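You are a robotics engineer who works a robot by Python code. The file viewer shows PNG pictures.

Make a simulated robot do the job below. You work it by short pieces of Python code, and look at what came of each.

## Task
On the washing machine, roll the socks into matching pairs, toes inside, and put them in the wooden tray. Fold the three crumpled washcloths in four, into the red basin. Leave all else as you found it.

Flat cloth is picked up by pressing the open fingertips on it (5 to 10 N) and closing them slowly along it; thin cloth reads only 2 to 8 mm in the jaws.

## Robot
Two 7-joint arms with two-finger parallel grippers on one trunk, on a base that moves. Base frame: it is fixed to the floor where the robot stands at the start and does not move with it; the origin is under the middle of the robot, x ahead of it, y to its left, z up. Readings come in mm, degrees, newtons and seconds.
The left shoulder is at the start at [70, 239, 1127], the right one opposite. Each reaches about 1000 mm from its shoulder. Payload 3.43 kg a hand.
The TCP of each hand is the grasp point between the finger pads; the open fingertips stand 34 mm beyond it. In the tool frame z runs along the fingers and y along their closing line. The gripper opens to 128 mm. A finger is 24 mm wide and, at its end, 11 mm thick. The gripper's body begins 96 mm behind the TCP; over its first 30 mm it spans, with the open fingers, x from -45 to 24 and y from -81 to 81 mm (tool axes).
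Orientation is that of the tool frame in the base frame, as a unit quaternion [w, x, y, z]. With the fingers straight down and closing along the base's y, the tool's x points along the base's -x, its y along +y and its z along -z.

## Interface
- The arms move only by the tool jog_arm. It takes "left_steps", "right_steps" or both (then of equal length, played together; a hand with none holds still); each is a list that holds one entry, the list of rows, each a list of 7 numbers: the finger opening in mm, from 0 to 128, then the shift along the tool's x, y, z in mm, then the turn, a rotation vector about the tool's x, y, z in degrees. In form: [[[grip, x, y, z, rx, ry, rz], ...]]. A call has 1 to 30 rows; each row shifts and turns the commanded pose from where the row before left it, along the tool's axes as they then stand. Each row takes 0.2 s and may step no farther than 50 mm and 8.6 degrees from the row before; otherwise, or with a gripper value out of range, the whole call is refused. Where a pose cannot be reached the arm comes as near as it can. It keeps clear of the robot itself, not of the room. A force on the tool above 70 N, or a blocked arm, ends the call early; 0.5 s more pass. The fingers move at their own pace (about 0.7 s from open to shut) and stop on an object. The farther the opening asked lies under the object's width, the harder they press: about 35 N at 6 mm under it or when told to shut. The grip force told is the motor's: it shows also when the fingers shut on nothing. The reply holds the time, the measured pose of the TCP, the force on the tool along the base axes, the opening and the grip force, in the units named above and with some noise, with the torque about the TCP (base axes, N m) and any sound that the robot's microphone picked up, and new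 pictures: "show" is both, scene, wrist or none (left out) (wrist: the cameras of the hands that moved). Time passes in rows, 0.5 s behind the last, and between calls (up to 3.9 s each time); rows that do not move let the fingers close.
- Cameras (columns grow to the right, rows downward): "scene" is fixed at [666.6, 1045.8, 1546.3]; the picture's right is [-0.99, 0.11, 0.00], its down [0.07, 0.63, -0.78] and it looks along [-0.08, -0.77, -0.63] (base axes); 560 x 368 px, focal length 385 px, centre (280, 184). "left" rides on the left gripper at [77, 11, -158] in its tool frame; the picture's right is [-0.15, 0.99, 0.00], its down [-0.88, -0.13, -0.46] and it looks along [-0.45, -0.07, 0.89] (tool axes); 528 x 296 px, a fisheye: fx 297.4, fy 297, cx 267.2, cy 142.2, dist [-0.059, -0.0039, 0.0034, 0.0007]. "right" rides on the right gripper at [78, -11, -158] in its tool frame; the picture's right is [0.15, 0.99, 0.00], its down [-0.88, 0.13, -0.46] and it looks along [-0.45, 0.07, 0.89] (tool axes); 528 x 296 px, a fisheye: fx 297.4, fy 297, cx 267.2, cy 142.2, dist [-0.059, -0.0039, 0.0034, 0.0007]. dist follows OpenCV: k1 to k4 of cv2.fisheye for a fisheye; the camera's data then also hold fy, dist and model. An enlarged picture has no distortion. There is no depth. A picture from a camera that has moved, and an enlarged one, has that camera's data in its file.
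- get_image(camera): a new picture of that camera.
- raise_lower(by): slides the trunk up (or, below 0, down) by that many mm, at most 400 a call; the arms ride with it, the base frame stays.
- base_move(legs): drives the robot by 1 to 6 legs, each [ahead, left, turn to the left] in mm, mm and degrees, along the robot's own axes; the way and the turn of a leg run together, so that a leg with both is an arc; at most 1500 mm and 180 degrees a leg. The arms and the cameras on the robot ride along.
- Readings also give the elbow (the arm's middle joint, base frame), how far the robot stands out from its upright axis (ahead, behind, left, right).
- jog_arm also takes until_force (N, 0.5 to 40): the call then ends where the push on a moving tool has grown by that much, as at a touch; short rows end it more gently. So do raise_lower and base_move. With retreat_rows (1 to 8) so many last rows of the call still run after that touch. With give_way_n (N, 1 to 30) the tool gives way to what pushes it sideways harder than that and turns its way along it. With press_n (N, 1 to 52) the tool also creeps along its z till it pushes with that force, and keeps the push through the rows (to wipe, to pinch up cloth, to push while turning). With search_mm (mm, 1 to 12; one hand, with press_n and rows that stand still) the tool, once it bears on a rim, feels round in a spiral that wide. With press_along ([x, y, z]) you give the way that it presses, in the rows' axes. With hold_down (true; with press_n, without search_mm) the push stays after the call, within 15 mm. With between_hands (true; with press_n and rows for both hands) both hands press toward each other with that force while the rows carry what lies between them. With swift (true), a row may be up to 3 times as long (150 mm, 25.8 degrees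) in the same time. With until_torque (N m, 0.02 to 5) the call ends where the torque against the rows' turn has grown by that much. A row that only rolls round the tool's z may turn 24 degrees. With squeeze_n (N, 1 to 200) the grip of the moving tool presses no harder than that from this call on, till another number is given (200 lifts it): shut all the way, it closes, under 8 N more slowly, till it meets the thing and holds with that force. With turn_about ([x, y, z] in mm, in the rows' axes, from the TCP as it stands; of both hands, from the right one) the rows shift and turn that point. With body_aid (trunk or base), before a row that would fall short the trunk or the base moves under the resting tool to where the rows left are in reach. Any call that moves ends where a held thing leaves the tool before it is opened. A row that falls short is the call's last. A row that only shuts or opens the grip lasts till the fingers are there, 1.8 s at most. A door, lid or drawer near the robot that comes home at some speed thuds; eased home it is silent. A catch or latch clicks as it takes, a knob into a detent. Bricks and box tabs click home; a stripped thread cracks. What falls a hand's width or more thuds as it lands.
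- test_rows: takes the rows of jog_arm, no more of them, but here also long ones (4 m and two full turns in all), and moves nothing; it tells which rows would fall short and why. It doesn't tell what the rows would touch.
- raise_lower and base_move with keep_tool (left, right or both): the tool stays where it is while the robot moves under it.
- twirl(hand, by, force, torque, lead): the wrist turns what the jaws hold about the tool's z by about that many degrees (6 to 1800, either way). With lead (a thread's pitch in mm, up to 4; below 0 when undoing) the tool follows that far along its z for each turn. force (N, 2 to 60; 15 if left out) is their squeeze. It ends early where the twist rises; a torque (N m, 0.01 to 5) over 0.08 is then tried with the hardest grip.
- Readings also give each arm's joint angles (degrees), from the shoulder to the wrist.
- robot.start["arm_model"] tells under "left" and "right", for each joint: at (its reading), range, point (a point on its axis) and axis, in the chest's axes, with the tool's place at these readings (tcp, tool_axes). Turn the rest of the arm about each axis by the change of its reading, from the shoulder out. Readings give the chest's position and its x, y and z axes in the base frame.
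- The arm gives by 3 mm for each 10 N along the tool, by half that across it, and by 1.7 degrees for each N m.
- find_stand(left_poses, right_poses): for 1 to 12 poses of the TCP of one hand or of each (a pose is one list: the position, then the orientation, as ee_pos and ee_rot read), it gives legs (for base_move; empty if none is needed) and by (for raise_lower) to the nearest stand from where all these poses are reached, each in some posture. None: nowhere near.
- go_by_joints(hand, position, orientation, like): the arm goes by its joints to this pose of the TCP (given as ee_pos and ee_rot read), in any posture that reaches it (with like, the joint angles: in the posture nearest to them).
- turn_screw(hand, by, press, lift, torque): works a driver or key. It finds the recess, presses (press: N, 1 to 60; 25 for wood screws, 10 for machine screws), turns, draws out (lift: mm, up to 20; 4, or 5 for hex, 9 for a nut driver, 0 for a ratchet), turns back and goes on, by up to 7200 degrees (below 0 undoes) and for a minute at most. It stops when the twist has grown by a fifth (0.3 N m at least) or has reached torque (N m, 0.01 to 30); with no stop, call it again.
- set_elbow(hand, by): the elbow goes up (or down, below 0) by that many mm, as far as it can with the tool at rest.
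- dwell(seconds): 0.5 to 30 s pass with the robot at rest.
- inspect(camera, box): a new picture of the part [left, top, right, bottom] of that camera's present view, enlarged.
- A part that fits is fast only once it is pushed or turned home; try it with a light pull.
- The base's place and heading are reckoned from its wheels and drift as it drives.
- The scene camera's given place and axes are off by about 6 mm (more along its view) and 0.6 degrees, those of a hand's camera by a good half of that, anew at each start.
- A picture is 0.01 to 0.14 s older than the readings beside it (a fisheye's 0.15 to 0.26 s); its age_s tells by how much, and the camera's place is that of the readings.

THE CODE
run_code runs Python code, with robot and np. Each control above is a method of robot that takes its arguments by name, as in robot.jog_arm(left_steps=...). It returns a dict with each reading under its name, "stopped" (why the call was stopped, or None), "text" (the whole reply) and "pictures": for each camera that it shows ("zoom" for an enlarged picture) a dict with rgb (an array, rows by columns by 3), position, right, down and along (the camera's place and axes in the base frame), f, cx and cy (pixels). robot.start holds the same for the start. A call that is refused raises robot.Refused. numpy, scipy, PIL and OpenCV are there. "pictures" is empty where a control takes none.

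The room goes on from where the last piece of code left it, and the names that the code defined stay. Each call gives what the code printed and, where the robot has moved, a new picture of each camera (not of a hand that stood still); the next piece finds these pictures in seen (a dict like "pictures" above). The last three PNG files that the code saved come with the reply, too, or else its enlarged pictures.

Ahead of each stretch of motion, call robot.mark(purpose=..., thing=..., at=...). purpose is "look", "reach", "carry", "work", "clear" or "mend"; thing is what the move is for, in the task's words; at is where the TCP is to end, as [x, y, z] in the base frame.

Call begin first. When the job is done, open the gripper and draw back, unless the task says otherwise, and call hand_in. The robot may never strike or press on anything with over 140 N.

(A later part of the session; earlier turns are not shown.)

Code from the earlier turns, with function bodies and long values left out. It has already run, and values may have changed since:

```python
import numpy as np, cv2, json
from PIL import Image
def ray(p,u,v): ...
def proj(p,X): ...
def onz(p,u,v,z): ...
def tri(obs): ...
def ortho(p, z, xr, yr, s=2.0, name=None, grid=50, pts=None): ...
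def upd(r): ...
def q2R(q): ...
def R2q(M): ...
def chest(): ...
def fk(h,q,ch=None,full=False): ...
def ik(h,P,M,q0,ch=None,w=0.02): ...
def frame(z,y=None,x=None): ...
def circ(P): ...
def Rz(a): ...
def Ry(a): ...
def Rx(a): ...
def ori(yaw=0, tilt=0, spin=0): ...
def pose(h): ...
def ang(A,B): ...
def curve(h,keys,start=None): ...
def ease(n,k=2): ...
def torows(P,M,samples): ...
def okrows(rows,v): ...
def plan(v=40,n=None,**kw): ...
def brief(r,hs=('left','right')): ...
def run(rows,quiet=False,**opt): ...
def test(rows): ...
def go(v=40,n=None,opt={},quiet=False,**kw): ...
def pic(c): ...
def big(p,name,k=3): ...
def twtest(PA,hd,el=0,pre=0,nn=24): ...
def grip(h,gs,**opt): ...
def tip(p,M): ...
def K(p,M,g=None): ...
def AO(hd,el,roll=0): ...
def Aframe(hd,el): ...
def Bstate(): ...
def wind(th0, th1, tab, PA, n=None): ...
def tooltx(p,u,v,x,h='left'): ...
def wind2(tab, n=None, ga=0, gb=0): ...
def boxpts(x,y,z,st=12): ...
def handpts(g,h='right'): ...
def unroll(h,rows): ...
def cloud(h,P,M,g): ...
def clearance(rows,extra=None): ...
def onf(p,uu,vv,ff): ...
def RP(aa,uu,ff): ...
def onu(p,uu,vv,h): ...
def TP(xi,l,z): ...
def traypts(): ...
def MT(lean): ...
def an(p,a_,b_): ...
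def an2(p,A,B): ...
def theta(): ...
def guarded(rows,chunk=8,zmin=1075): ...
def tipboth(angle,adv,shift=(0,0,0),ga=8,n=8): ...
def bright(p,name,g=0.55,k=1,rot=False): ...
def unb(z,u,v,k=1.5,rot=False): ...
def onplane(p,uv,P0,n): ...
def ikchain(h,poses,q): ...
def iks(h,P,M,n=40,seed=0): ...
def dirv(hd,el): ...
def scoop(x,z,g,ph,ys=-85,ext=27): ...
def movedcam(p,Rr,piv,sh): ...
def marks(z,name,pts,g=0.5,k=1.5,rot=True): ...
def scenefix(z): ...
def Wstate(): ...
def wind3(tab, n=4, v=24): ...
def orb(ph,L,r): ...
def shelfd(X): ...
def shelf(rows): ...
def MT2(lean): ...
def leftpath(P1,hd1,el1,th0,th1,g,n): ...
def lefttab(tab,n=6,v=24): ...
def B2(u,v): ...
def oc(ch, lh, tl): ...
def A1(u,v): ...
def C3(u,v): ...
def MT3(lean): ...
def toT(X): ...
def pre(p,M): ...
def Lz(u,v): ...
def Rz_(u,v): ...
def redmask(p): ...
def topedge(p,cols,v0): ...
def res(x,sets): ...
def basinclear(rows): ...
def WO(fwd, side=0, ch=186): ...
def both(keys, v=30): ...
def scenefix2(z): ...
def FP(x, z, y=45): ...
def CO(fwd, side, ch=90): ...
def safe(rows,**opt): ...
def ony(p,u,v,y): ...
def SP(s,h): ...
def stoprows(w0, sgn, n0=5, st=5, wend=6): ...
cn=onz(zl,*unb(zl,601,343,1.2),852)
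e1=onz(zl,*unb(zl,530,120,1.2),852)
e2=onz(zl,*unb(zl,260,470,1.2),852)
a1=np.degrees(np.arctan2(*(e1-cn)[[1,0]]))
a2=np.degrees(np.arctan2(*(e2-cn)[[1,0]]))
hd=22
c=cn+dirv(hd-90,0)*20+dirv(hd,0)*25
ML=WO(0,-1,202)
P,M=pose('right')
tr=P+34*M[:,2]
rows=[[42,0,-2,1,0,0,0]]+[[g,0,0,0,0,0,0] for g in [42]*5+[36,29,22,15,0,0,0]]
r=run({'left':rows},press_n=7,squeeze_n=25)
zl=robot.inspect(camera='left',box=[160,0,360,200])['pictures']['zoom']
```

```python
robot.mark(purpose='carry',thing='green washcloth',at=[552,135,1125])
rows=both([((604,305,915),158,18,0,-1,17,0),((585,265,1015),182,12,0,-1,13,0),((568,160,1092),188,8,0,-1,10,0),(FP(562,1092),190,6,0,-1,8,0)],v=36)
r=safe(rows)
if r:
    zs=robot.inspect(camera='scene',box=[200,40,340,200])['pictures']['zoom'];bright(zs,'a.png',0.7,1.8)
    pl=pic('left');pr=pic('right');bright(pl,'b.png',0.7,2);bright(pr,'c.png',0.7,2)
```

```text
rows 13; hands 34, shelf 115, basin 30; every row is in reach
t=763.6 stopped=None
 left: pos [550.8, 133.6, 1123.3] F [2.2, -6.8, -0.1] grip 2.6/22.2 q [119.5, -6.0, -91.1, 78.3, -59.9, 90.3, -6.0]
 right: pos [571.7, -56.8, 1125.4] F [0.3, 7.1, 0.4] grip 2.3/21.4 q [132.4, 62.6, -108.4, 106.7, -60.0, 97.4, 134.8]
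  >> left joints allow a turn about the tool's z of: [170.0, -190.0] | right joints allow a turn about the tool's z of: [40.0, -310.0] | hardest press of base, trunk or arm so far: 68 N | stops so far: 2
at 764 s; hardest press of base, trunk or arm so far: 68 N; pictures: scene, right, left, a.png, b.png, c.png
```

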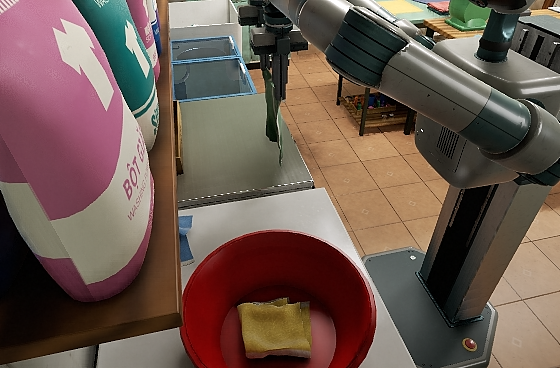

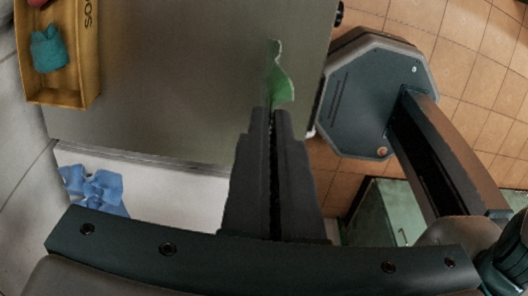

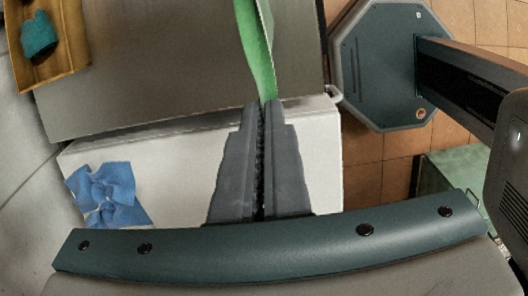

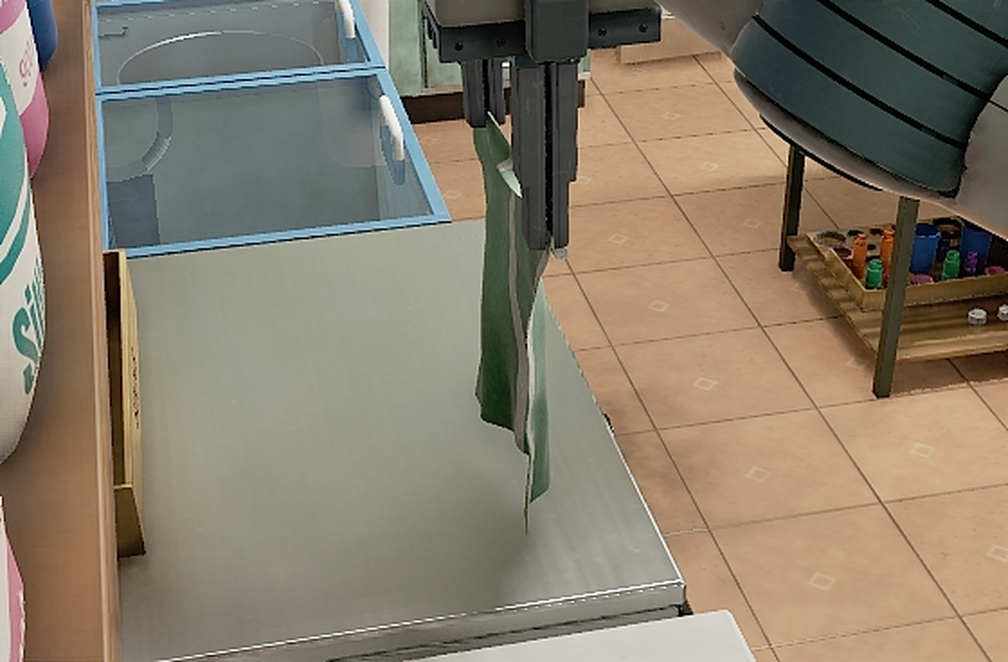

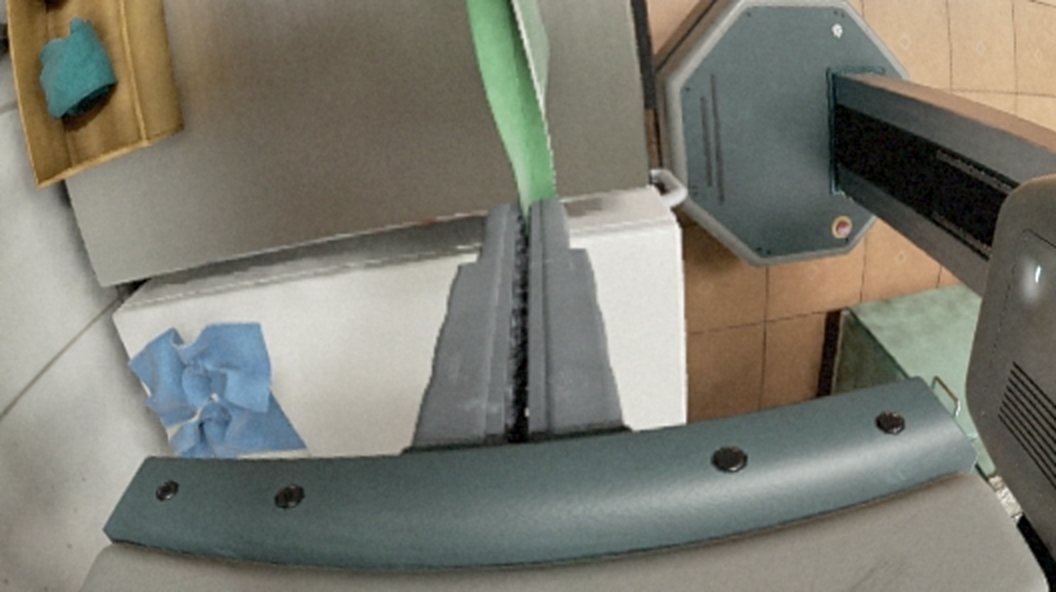

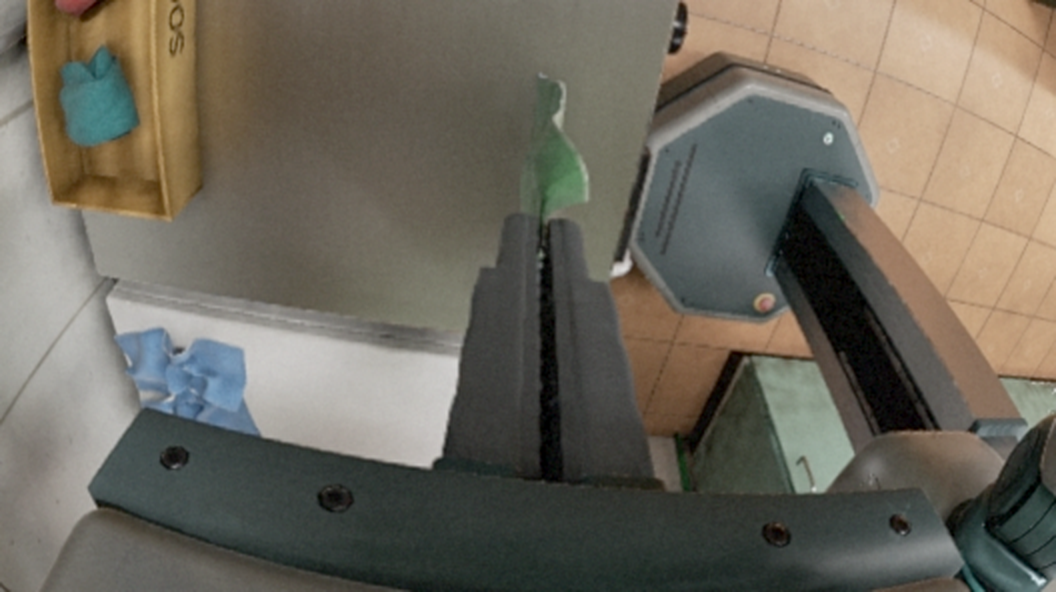

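```python
zs_=scenefix2(zs)
print(tri([(zs_,*unb(zs_,482,420,1.8)),(pr,541/2,73/2)]))
for y in (150,155,160): print(ony(zs_,*unb(zs_,527,533,1.8),y).round(1))
for h in('left','right'):
    P,M=pose(h);t=P+34*M[:,2];print(h,t.round(1),np.array(proj(zs_,t))*1.8)
z2=robot.inspect(camera='scene',box=[245,120,305,180])['pictures']['zoom'];bright(z2,'a.png',0.6,1.8)
z3=robot.inspect(camera='right',box=[235,25,315,125])['pictures']['zoom'];bright(z3,'b.png',0.6,1.4)
z4=robot.inspect(camera='left',box=[200,0,330,130])['pictures']['zoom'];bright(z4,'c.png',0.6,1.4)
```

```text
(array([577.2, -43.7, 845.4]), [8.7, 8.7])
[568.5 150.  873.6]
[568.9 155.  877.4]
[569.4 160.  881.1]
left [ 550.6  132.8 1089.3] [550.04900639 240.04164634]
right [ 571.   -51.7 1091.8] [493.2406651  121.08727272]
at 765 s; hardest press of base, trunk or arm so far: 68 N; pictures: a.png, b.png, c.png
```

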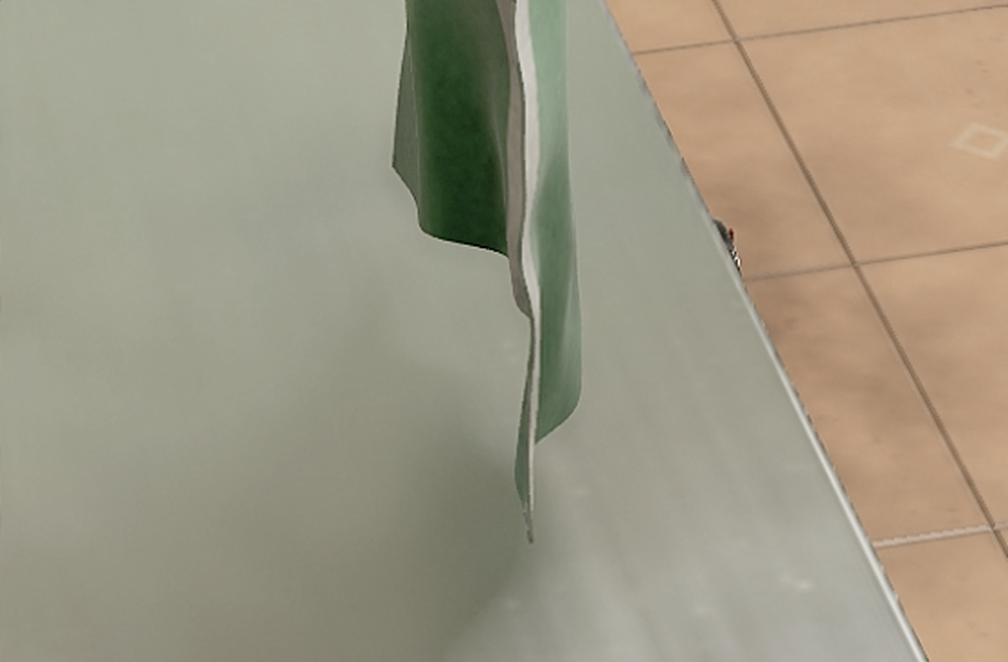

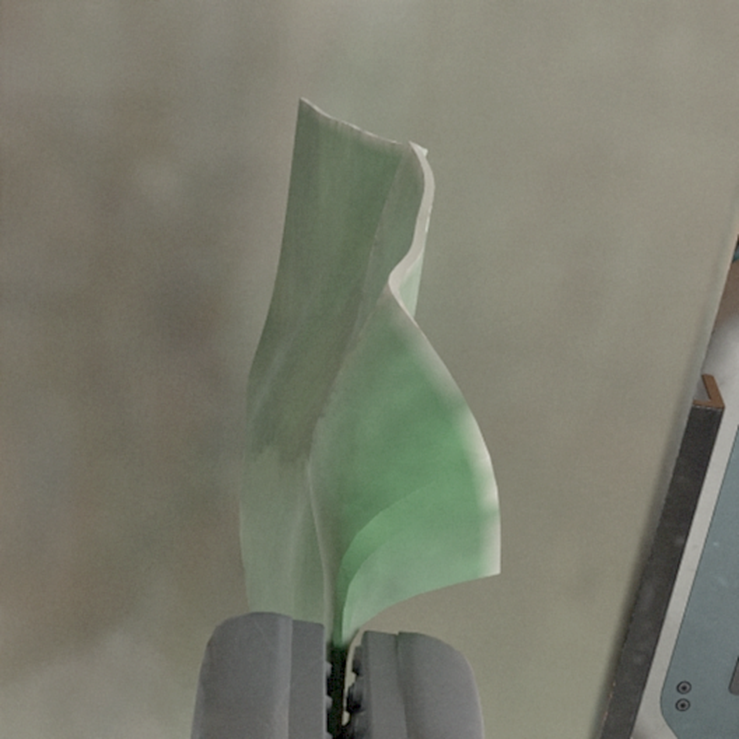

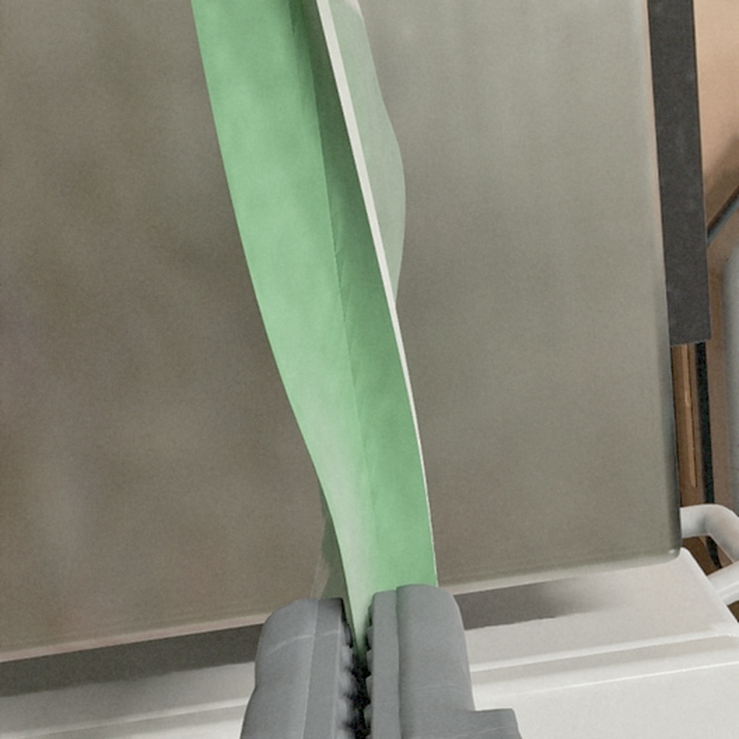

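```python
robot.mark(purpose='work',thing='green washcloth',at=[715,148,954])
rows=both([(FP(575,1068),181,6,0,-1,9,0),(FP(605,1035),180,6,0,-1,10,0),(FP(665,978),180,6,2,-1,10,0),(FP(725,920),180,6,5,-1,10,0)],v=24)
r=safe(rows)
if r:
    pl=pic('left');pr=pic('right')
    zl=robot.inspect(camera='left',box=[240,-60,500,200])['pictures']['zoom'];zr=robot.inspect(camera='right',box=[240,-30,500,230])['pictures']['zoom']
    ortho(zl,852,(500,780),(-110,210),3,'a.png');ortho(zr,852,(500,780),(-110,210),3,'b.png')
    zs=robot.inspect(camera='scene',box=[190,100,310,200])['pictures']['zoom'];bright(zs,'c.png',0.7,1.8)
```

```text
rows 10; hands 50, shelf 80, basin 292; every row is in reach
t=767.8 stopped=None
 left: pos [712.6, 149.4, 955.0] F [1.8, -5.3, -0.1] grip 2.6/21.4 q [103.6, -11.6, -103.3, 56.9, -74.2, 80.9, -23.7]
 right: pos [733.4, -40.5, 953.8] F [0.1, 4.4, 0.7] grip 2.3/21.3 q [110.6, 52.8, -112.6, 88.4, -72.0, 75.2, 122.0]
  >> left joints allow a turn about the tool's z of: [140.0, -200.0] | right joints allow a turn about the tool's z of: [50.0, -290.0] | hardest press of base, trunk or arm so far: 68 N | stops so far: 2
Traceback (most recent call last):
  File "code299", line 6, in <module>
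    zl=robot.inspect(camera='left',box=[240,-60,500,200])['pictures']['zoom'];zr=robot.inspect(camera='right',box=[240,-30,500,230])['pictures']['zoom']
       ~~~~~~~~~~~~~^^^^^^^^^^^^^^^^^^^^^^^^^^^^^^^^^^^^^
Refused: -60 is not a number from 0 to 296
at 768 s; hardest press of base, trunk or arm so far: 68 N; pictures: scene, right, left
```

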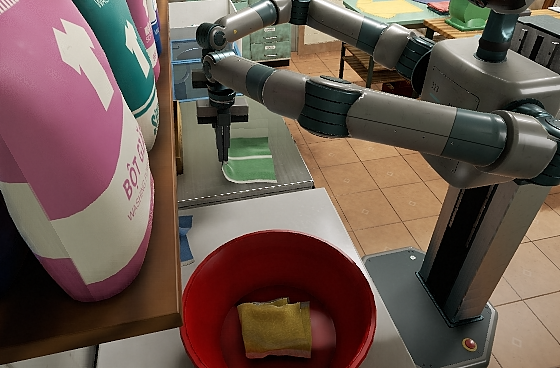

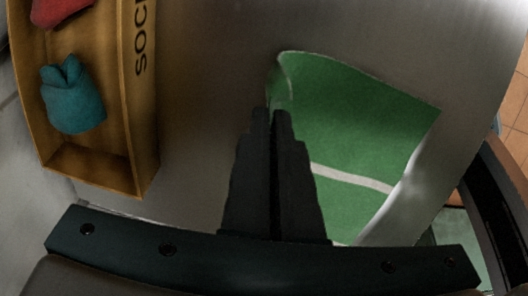

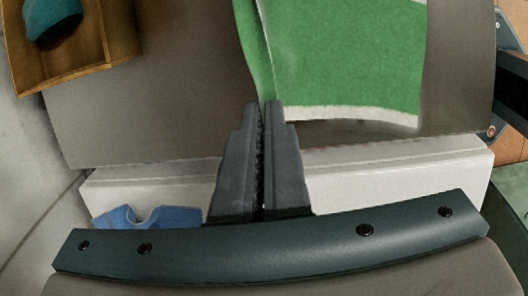

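```python
zl=robot.inspect(camera='left',box=[230,0,460,160])['pictures']['zoom'];zr=robot.inspect(camera='right',box=[240,20,480,260])['pictures']['zoom']
ortho(zl,852,(500,780),(-110,210),3,'a.png');ortho(zr,852,(500,780),(-110,210),3,'b.png')
zs=robot.inspect(camera='scene',box=[205,120,295,195])['pictures']['zoom'];bright(zs,'c.png',0.7,1.8)
for h in('left','right'):
    P,M=pose(h);t=P+34*M[:,2];print(h,t.round(1))
```

```text
left [715.5 149.  921.1]
right [735.6 -34.5 920.4]
at 768 s; hardest press of base, trunk or arm so far: 68 N; pictures: a.png, b.png, c.png
```

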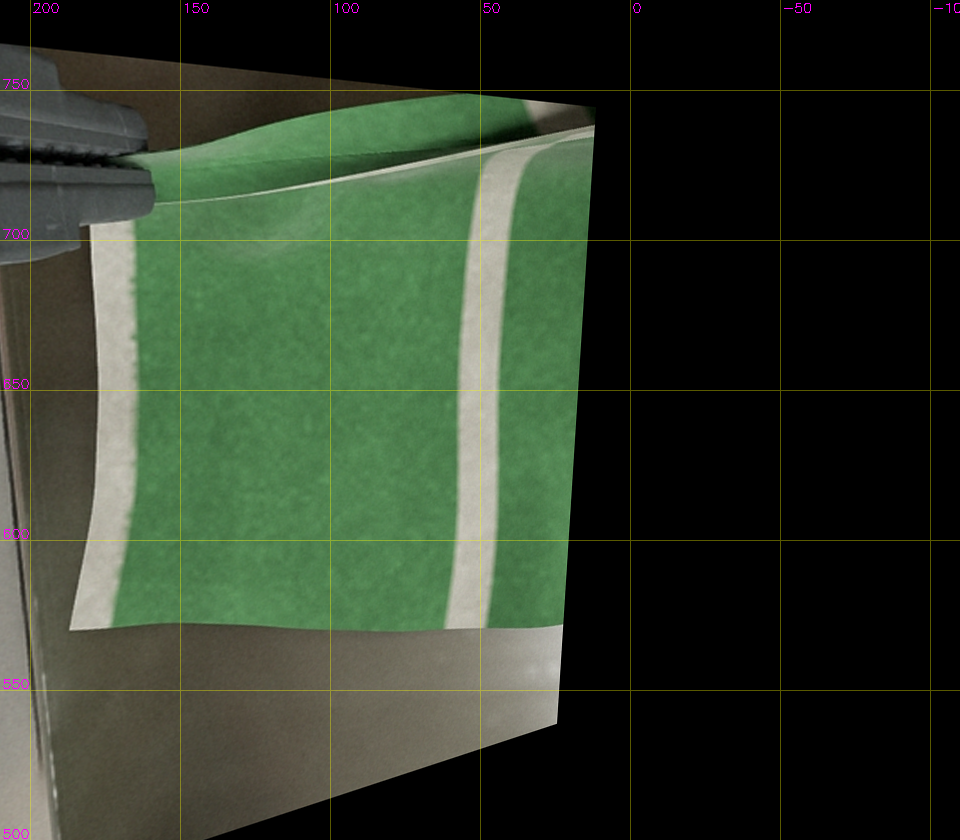

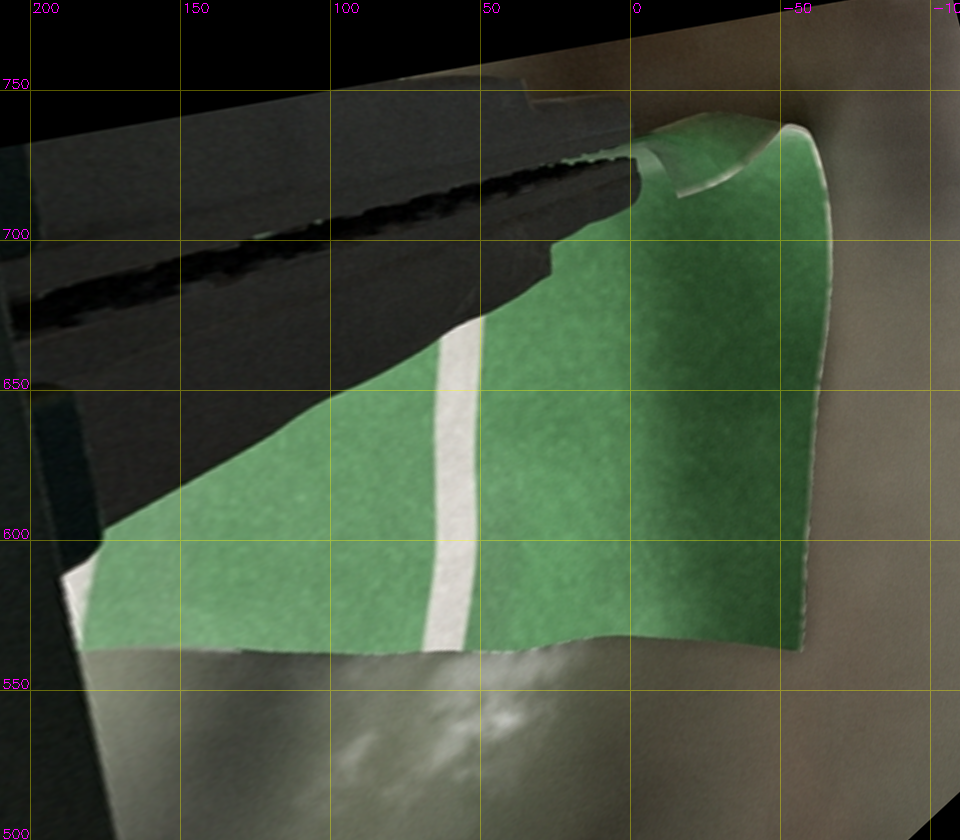

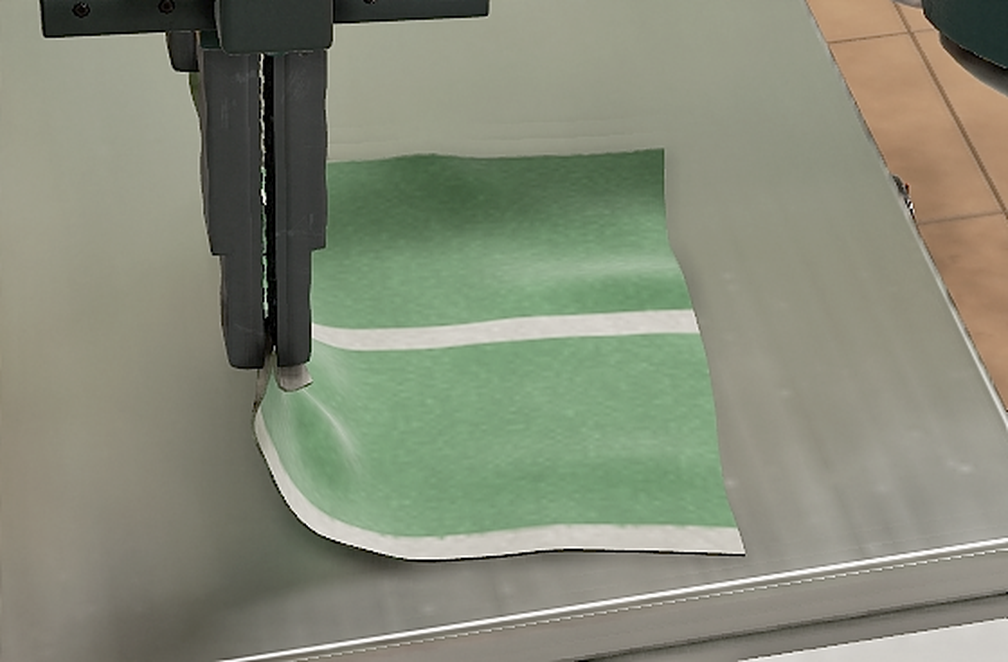

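```python
robot.mark(purpose='work',thing='green washcloth',at=[622,154,912])
rows=both([((702,58,923),178,4,3,-1,10,0),((660,61,910),177,-1,0,-1,10,0),((614,64,878),177,-5,-2,-1,10,0)],v=18)
r=safe(rows)
def foldpics():
    global zl,zr,zs
    zl=robot.inspect(camera='left',box=[110,0,370,200])['pictures']['zoom'];zr=robot.inspect(camera='right',box=[100,0,360,260])['pictures']['zoom']
    Image.fromarray(np.hstack([ortho(zl,856,(520,740),(60,220),4,grid=20),ortho(zr,856,(520,740),(-100,60),4,grid=20)])).save('a.png')
    zs=robot.inspect(camera='scene',box=[215,125,295,195])['pictures']['zoom'];bright(zs,'c.png',0.7,1.8)
    for h in('left','right'):
        P,M=pose(h);t=P+34*M[:,2];print(h,t.round(1))
if r: foldpics()
```

```text
rows 9; hands 49, shelf 80, basin 268; every row is in reach
t=771.1 stopped=None
 left: pos [624.0, 156.1, 910.3] F [1.2, -2.4, -0.3] grip 2.6/21.5 q [101.4, -6.6, -103.0, 75.3, -73.8, 79.6, -21.6]
 right: pos [607.9, -30.5, 910.1] F [1.1, 2.1, 0.2] grip 2.3/21.1 q [112.5, 62.5, -116.6, 112.1, -76.1, 72.7, 145.8]
  >> left joints allow a turn about the tool's z of: [150.0, -210.0] | right joints allow a turn about the tool's z of: [30.0, -320.0] | hardest press of base, trunk or arm so far: 68 N | stops so far: 2
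left [623.  156.  876.3]
right [607.5 -24.6 876.6]
at 771 s; hardest press of base, trunk or arm so far: 68 N; pictures: scene, right, left, a.png, c.png
```

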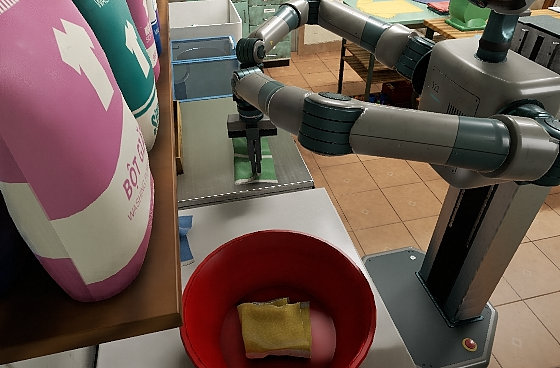

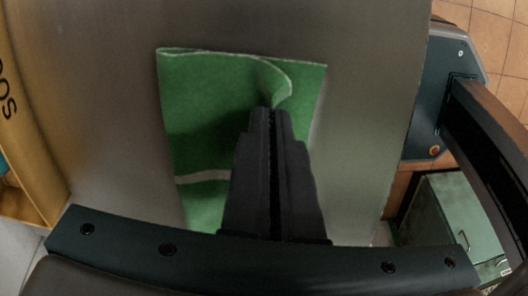

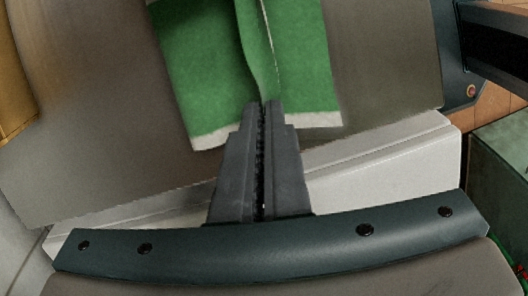

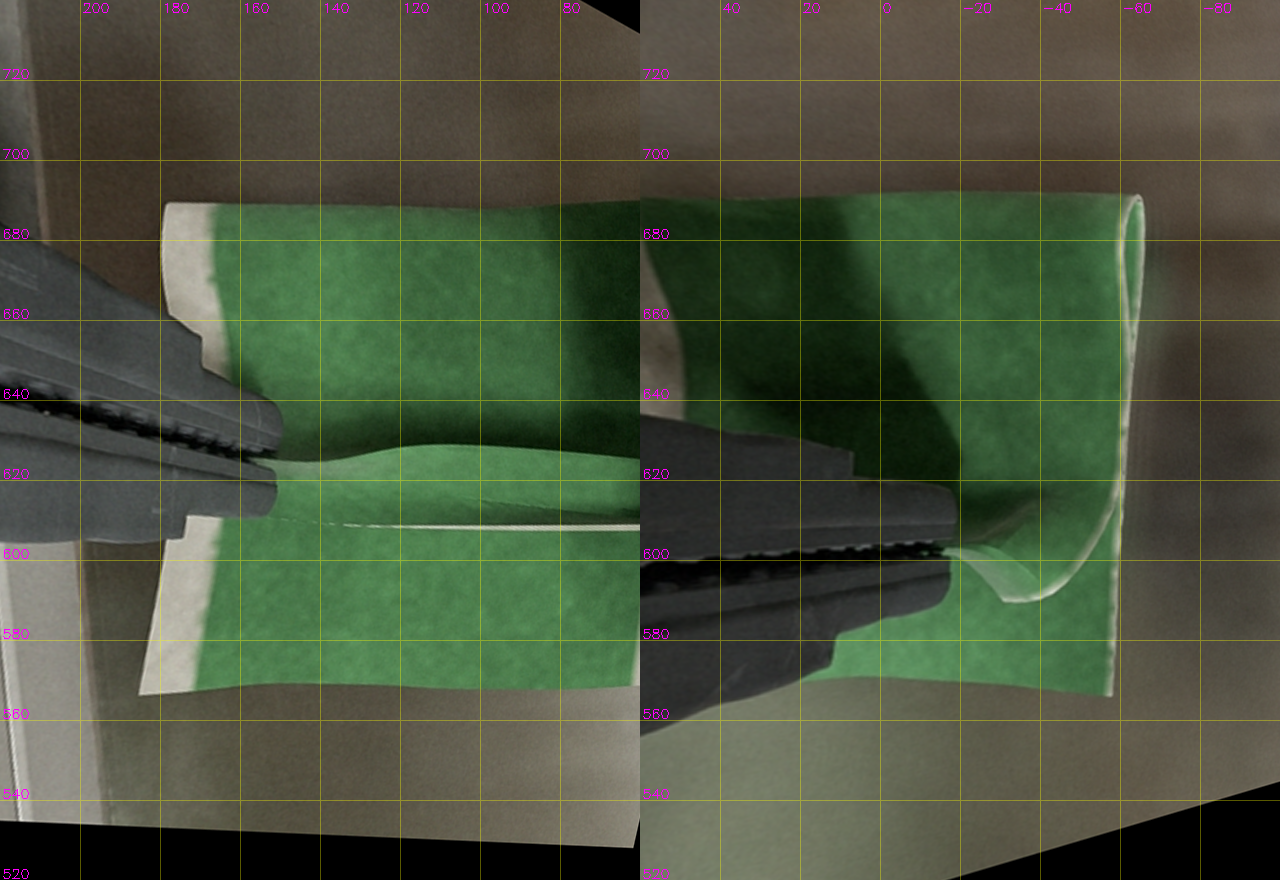

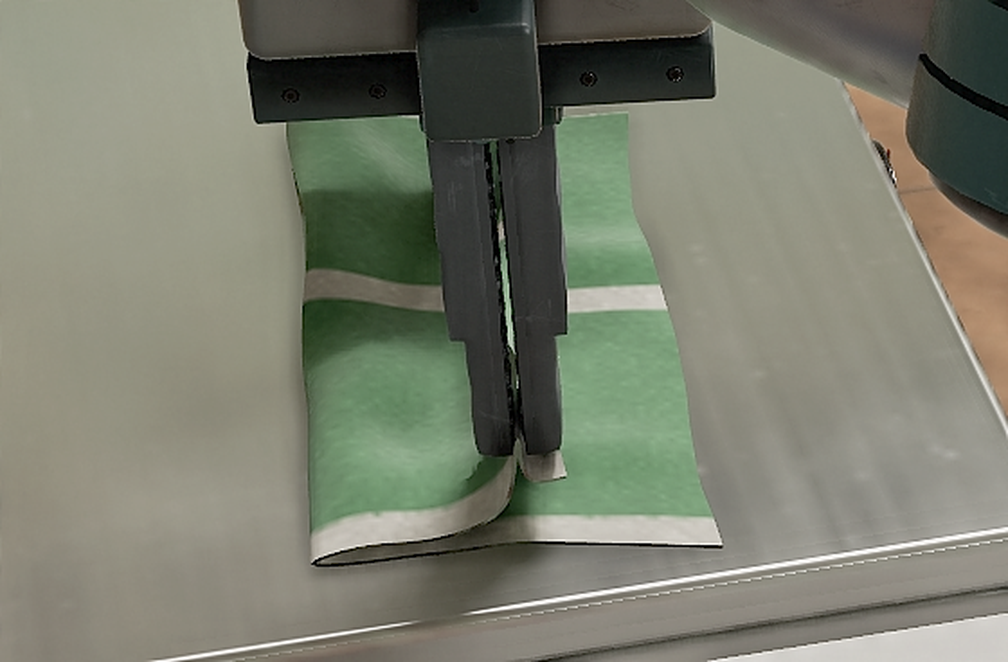

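```python
robot.mark(purpose='work',thing='green washcloth',at=[611,157,896])
ML=WO(-2,-1,175);MR=WO(-2,10,175)
rows=plan(10,left=[K((611,156,863),ML,0)],right=[K((590,-23,864),MR,0)])
r=safe(rows)
robot.mark(purpose='clear',thing='green washcloth',at=[590,170,960])
rows=plan(22,left=[K((603,157,864),ML,18),K((594,158,870),ML,36),K((590,162,900),ML,42),K((588,175,930),WO(0,-1,172),44)],
 right=[K((582,-23,865),MR,18),K((574,-23,871),MR,36),K((576,-30,900),MR,42),K((590,-45,925),WO(0,8,185),46)])
r=safe(rows)
if r: foldpics()
```

```text
rows 4; hands 51, shelf 145, basin 262; every row is in reach
t=772.5 stopped=None
 left: pos [612.2, 157.0, 897.1] F [1.3, -2.2, -0.3] grip 2.6/20.9 q [100.8, -5.7, -103.9, 78.2, -73.8, 77.2, -20.7]
 right: pos [590.5, -29.4, 897.5] F [0.8, 2.3, 0.9] grip 2.3/21.2 q [111.6, 63.9, -117.0, 115.1, -77.6, 71.6, 148.0]
  >> left joints allow a turn about the tool's z of: [150.0, -210.0] | right joints allow a turn about the tool's z of: [20.0, -320.0] | hardest press of base, trunk or arm so far: 68 N | stops so far: 2
rows 6; hands 53, shelf 157, basin 261; every row is in reach
t=774.2 stopped=None
 left: pos [588.2, 175.9, 963.5] F [1.1, -0.7, -0.8] grip 42.9/0.1 q [107.0, -1.6, -100.3, 86.7, -72.2, 79.8, -18.8]
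 right: pos [589.9, -49.5, 958.6] F [-0.1, 0.3, -0.3] grip 45.2/0.2 q [117.8, 65.1, -114.7, 114.2, -74.2, 80.3, 136.6]
  >> left joints allow a turn about the tool's z of: [150.0, -210.0] | right joints allow a turn about the tool's z of: [40.0, -310.0] | hardest press of base, trunk or arm so far: 68 N | stops so far: 2
left [588.2 175.4 929.5]
right [589.5 -44.9 924.9]
at 774 s; hardest press of base, trunk or arm so far: 68 N; pictures: scene, right, left, a.png, c.png
```

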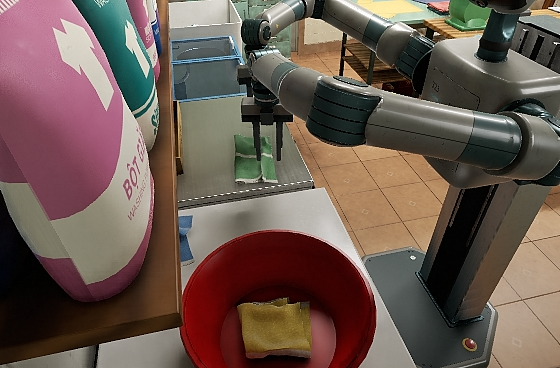

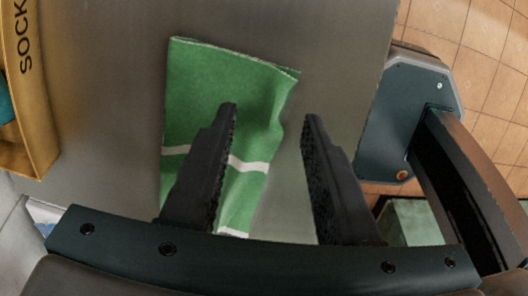

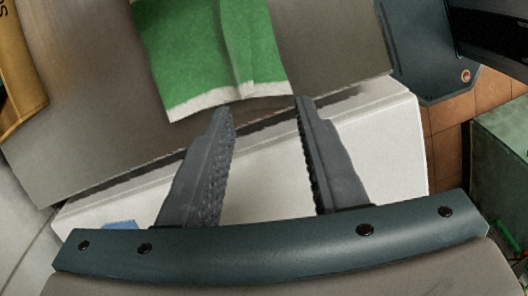

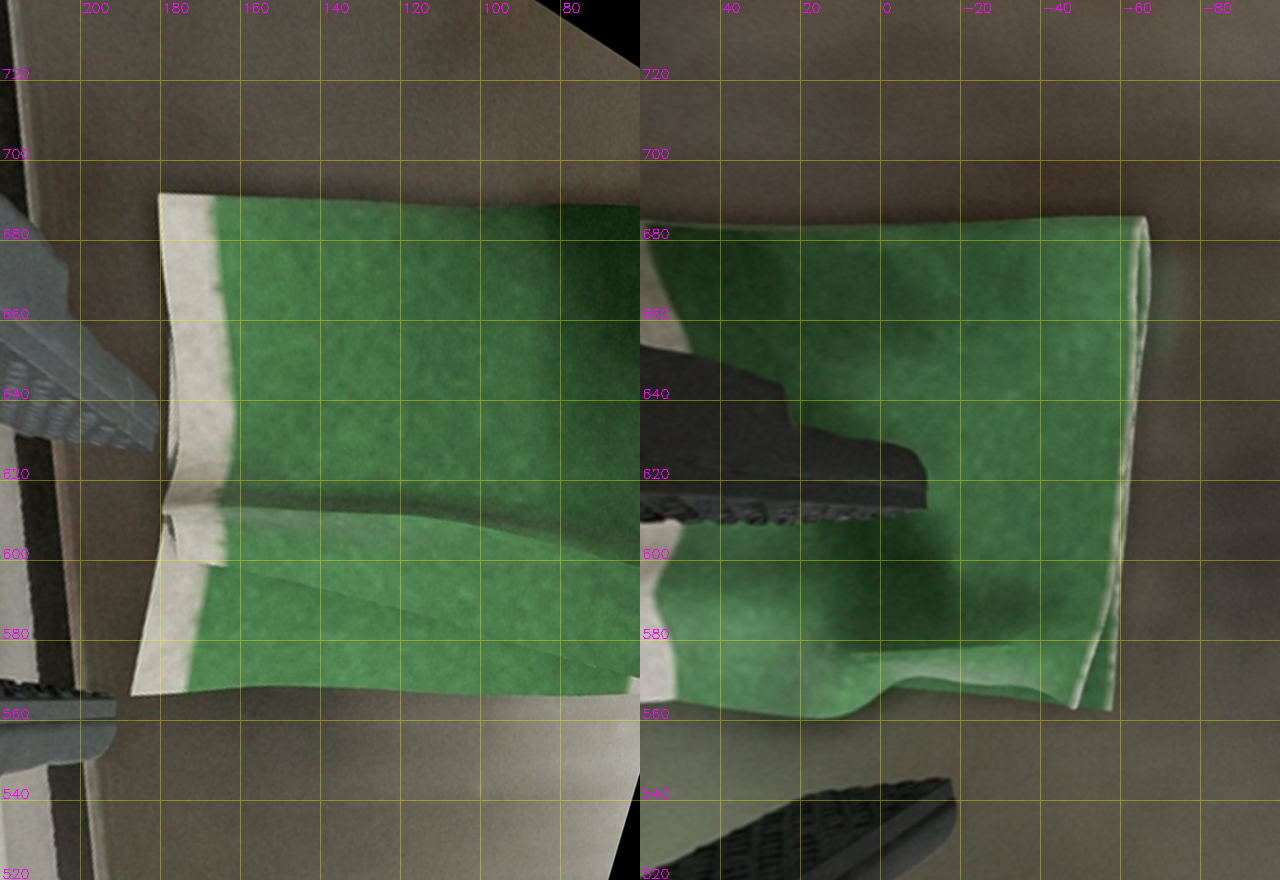

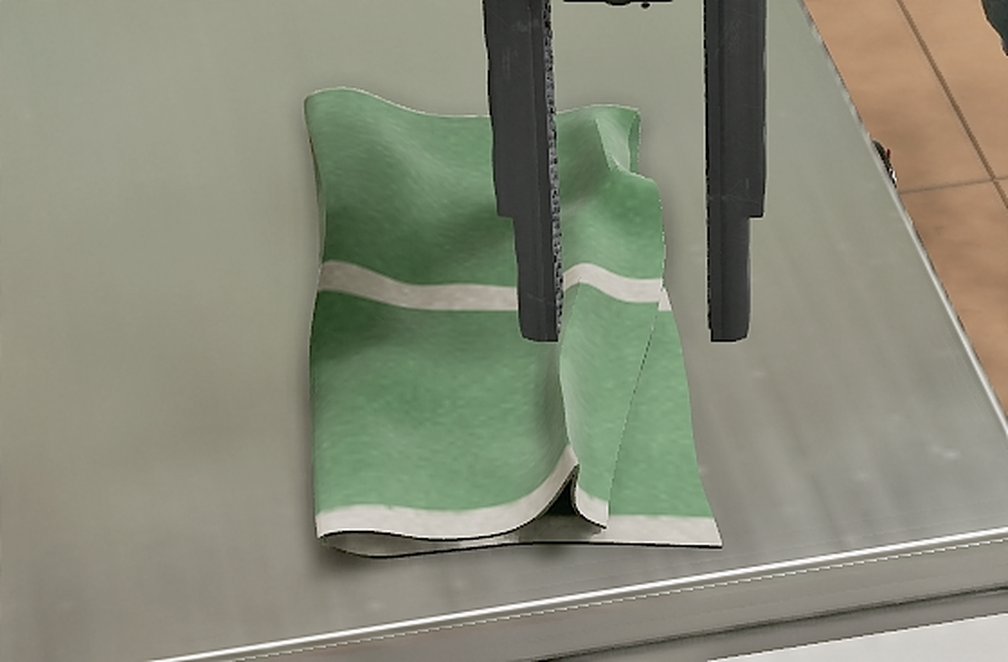

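```python
robot.mark(purpose='work',thing='green washcloth',at=[615,165,888])
ML=WO(0,-1,175)
rows=plan(22,left=[K((613,166,890),ML,22),K((615,165,857),ML,22)])
r=safe(rows)
zs=robot.inspect(camera='scene',box=[228,150,288,195])['pictures']['zoom'];bright(zs,'c.png',0.7,1.8)
zl=robot.inspect(camera='left',box=[190,20,340,170])['pictures']['zoom'];bright(zl,'a.png',0.7,1.2)
```

```text
rows 4; hands 73, shelf 148, basin 251; every row is in reach
t=775.9 stopped=None
 left: pos [615.1, 164.9, 891.4] F [1.3, -0.9, -0.2] grip 21.1/0.1 q [100.6, -4.5, -104.2, 80.4, -76.5, 76.2, -19.1]
  >> left joints allow a turn about the tool's z of: [150.0, -210.0] | hardest press of base, trunk or arm so far: 68 N | stops so far: 2
at 776 s; hardest press of base, trunk or arm so far: 68 N; pictures: scene, left, c.png, a.png
```

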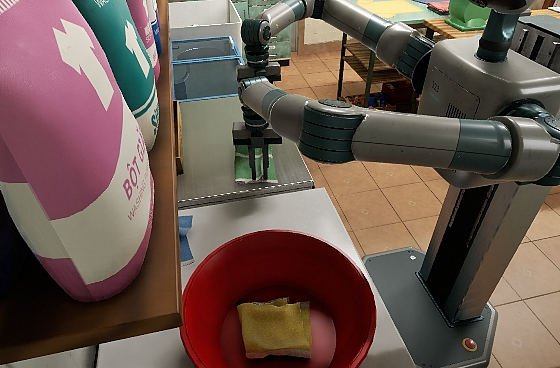

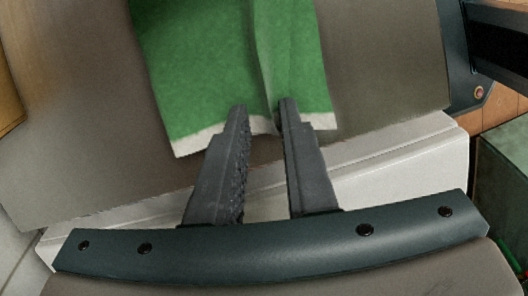

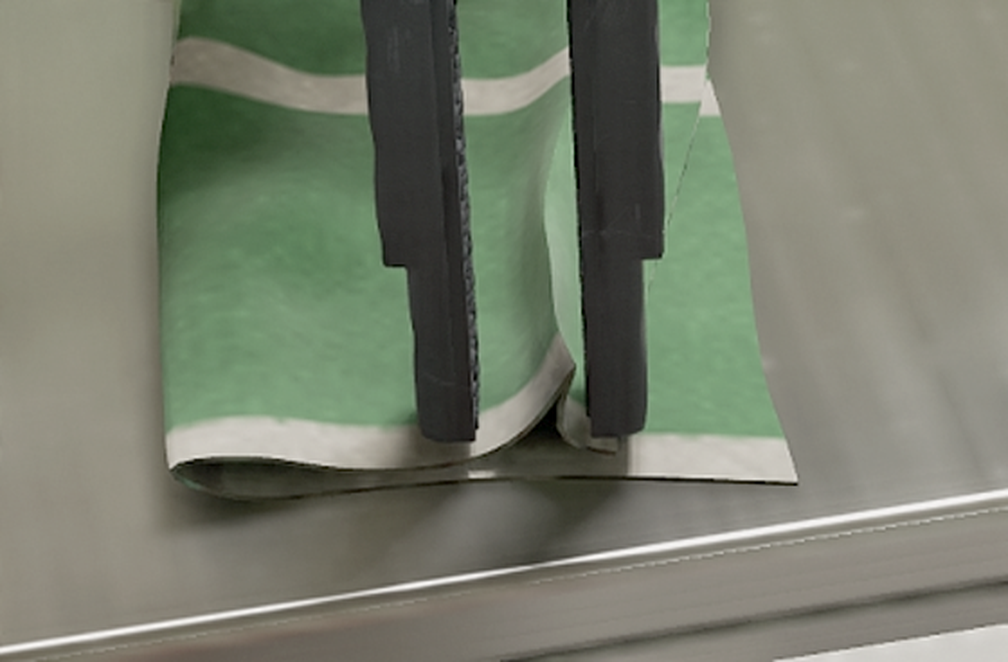

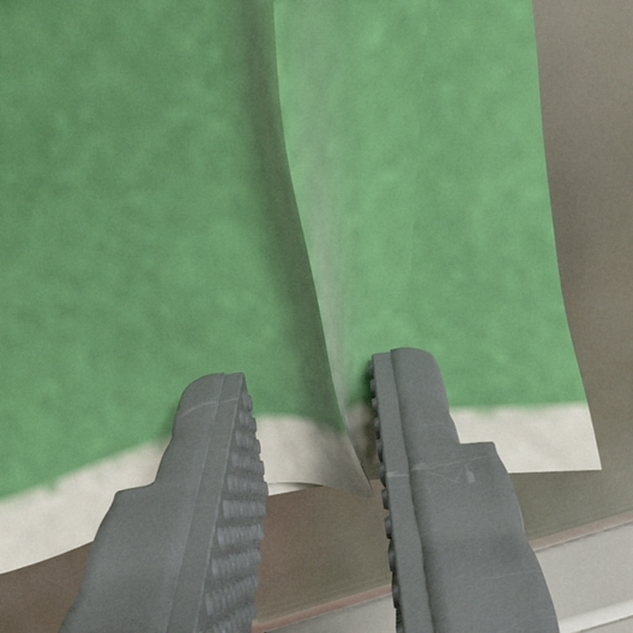

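```python
robot.mark(purpose='work',thing='green washcloth',at=[602,166,887])
rows=[[22,0,-2,2,0,0,0]]+[[22,0,0,0,0,0,0]]*4+[[22+5*i,0,2.5,0,0,0,0] for i in range(1,7)]+[[52,0,0,0,0,0,0]]
r=run({'left':rows},press_n=4)
zs=robot.inspect(camera='scene',box=[228,150,288,195])['pictures']['zoom'];bright(zs,'c.png',0.7,1.8)
zl=robot.inspect(camera='left',box=[190,20,340,170])['pictures']['zoom'];bright(zl,'a.png',0.7,1.2)
```

```text
t=778.6 stopped=None
 left: pos [603.3, 165.9, 886.5] F [2.5, -0.6, 4.1] grip 51.5/0.1 q [100.6, -4.0, -104.5, 83.3, -77.4, 75.3, -16.8]
  >> left joints allow a turn about the tool's z of: [150.0, -210.0] | hardest press of base, trunk or arm so far: 68 N | stops so far: 2
at 779 s; hardest press of base, trunk or arm so far: 68 N; pictures: scene, left, c.png, a.png
```

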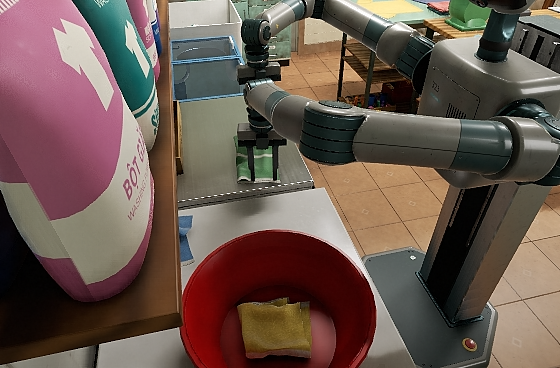

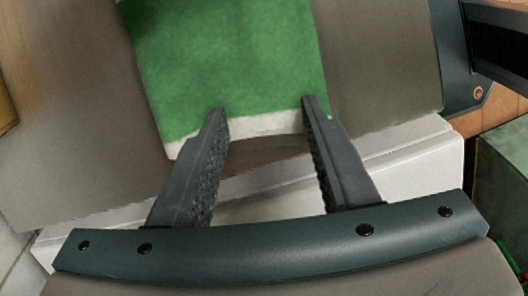

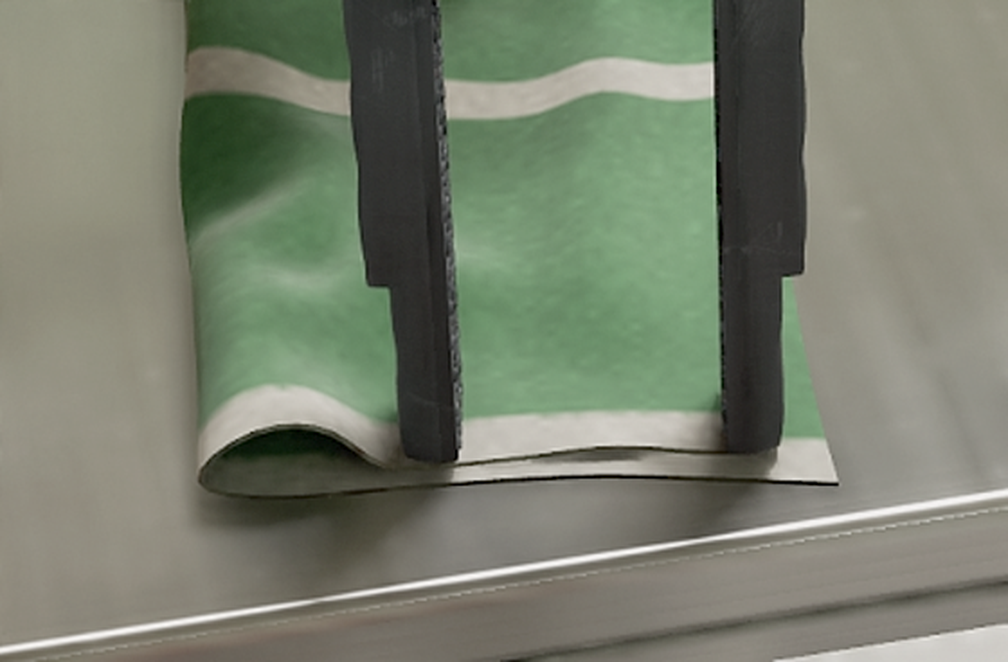

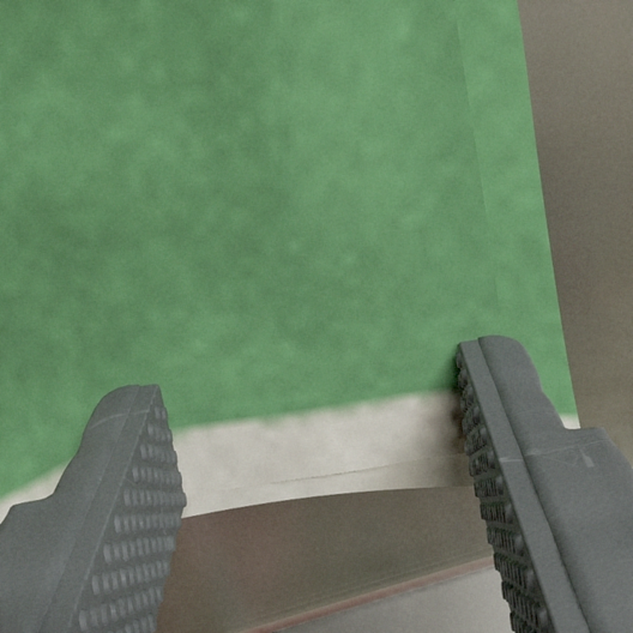

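```python
robot.mark(purpose='reach',thing='green washcloth',at=[625,-44,914])
hd=86;dd=dirv(hd,0);edge=np.array([623.5,-61,0.]);cc=edge+19*dd
MR=oc(hd+180,hd,2)
rows=plan(36,left=[K((602,168,890),WO(0,-1,175),52),K((565,220,955),WO(6,-8,135),50),K((520,270,985),CO(18,-22,88),50)],
 right=[K((598,-47,925),WO(0,8,195),46),K((615,-46,915),oc(235,86,4),46),K((cc[0],cc[1],880),MR,46)])
r=safe(rows)
if r:
    zr=robot.inspect(camera='right',box=[170,0,400,230])['pictures']['zoom'];bright(zr,'a.png',0.7,1.2)
    ortho(zr,854,(540,720),(-110,50),5,'b.png',grid=20)
    zs=robot.inspect(camera='scene',box=[215,125,295,195])['pictures']['zoom'];bright(zs,'c.png',0.7,1.8)
```

```text
rows 15; hands 75, shelf 148, basin 146; every row is in reach
t=782.6 stopped=None
 left: pos [510.0, 283.6, 1013.9] F [2.1, -4.2, -1.1] grip 51.8/0.0 q [104.1, 27.5, -88.3, 128.8, -94.5, 67.8, -86.3]
 right: pos [625.2, -43.3, 914.1] F [0.6, -0.7, 0.2] grip 45.2/0.1 q [109.5, 59.8, -112.3, 109.7, -81.5, 80.0, 57.6]
  >> left joints allow a turn about the tool's z of: [80.0, -260.0] | right joints allow a turn about the tool's z of: [110.0, -230.0] | hardest press of base, trunk or arm so far: 68 N | stops so far: 2
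at 783 s; hardest press of base, trunk or arm so far: 68 N; pictures: scene, right, left, a.png, b.png, c.png
```

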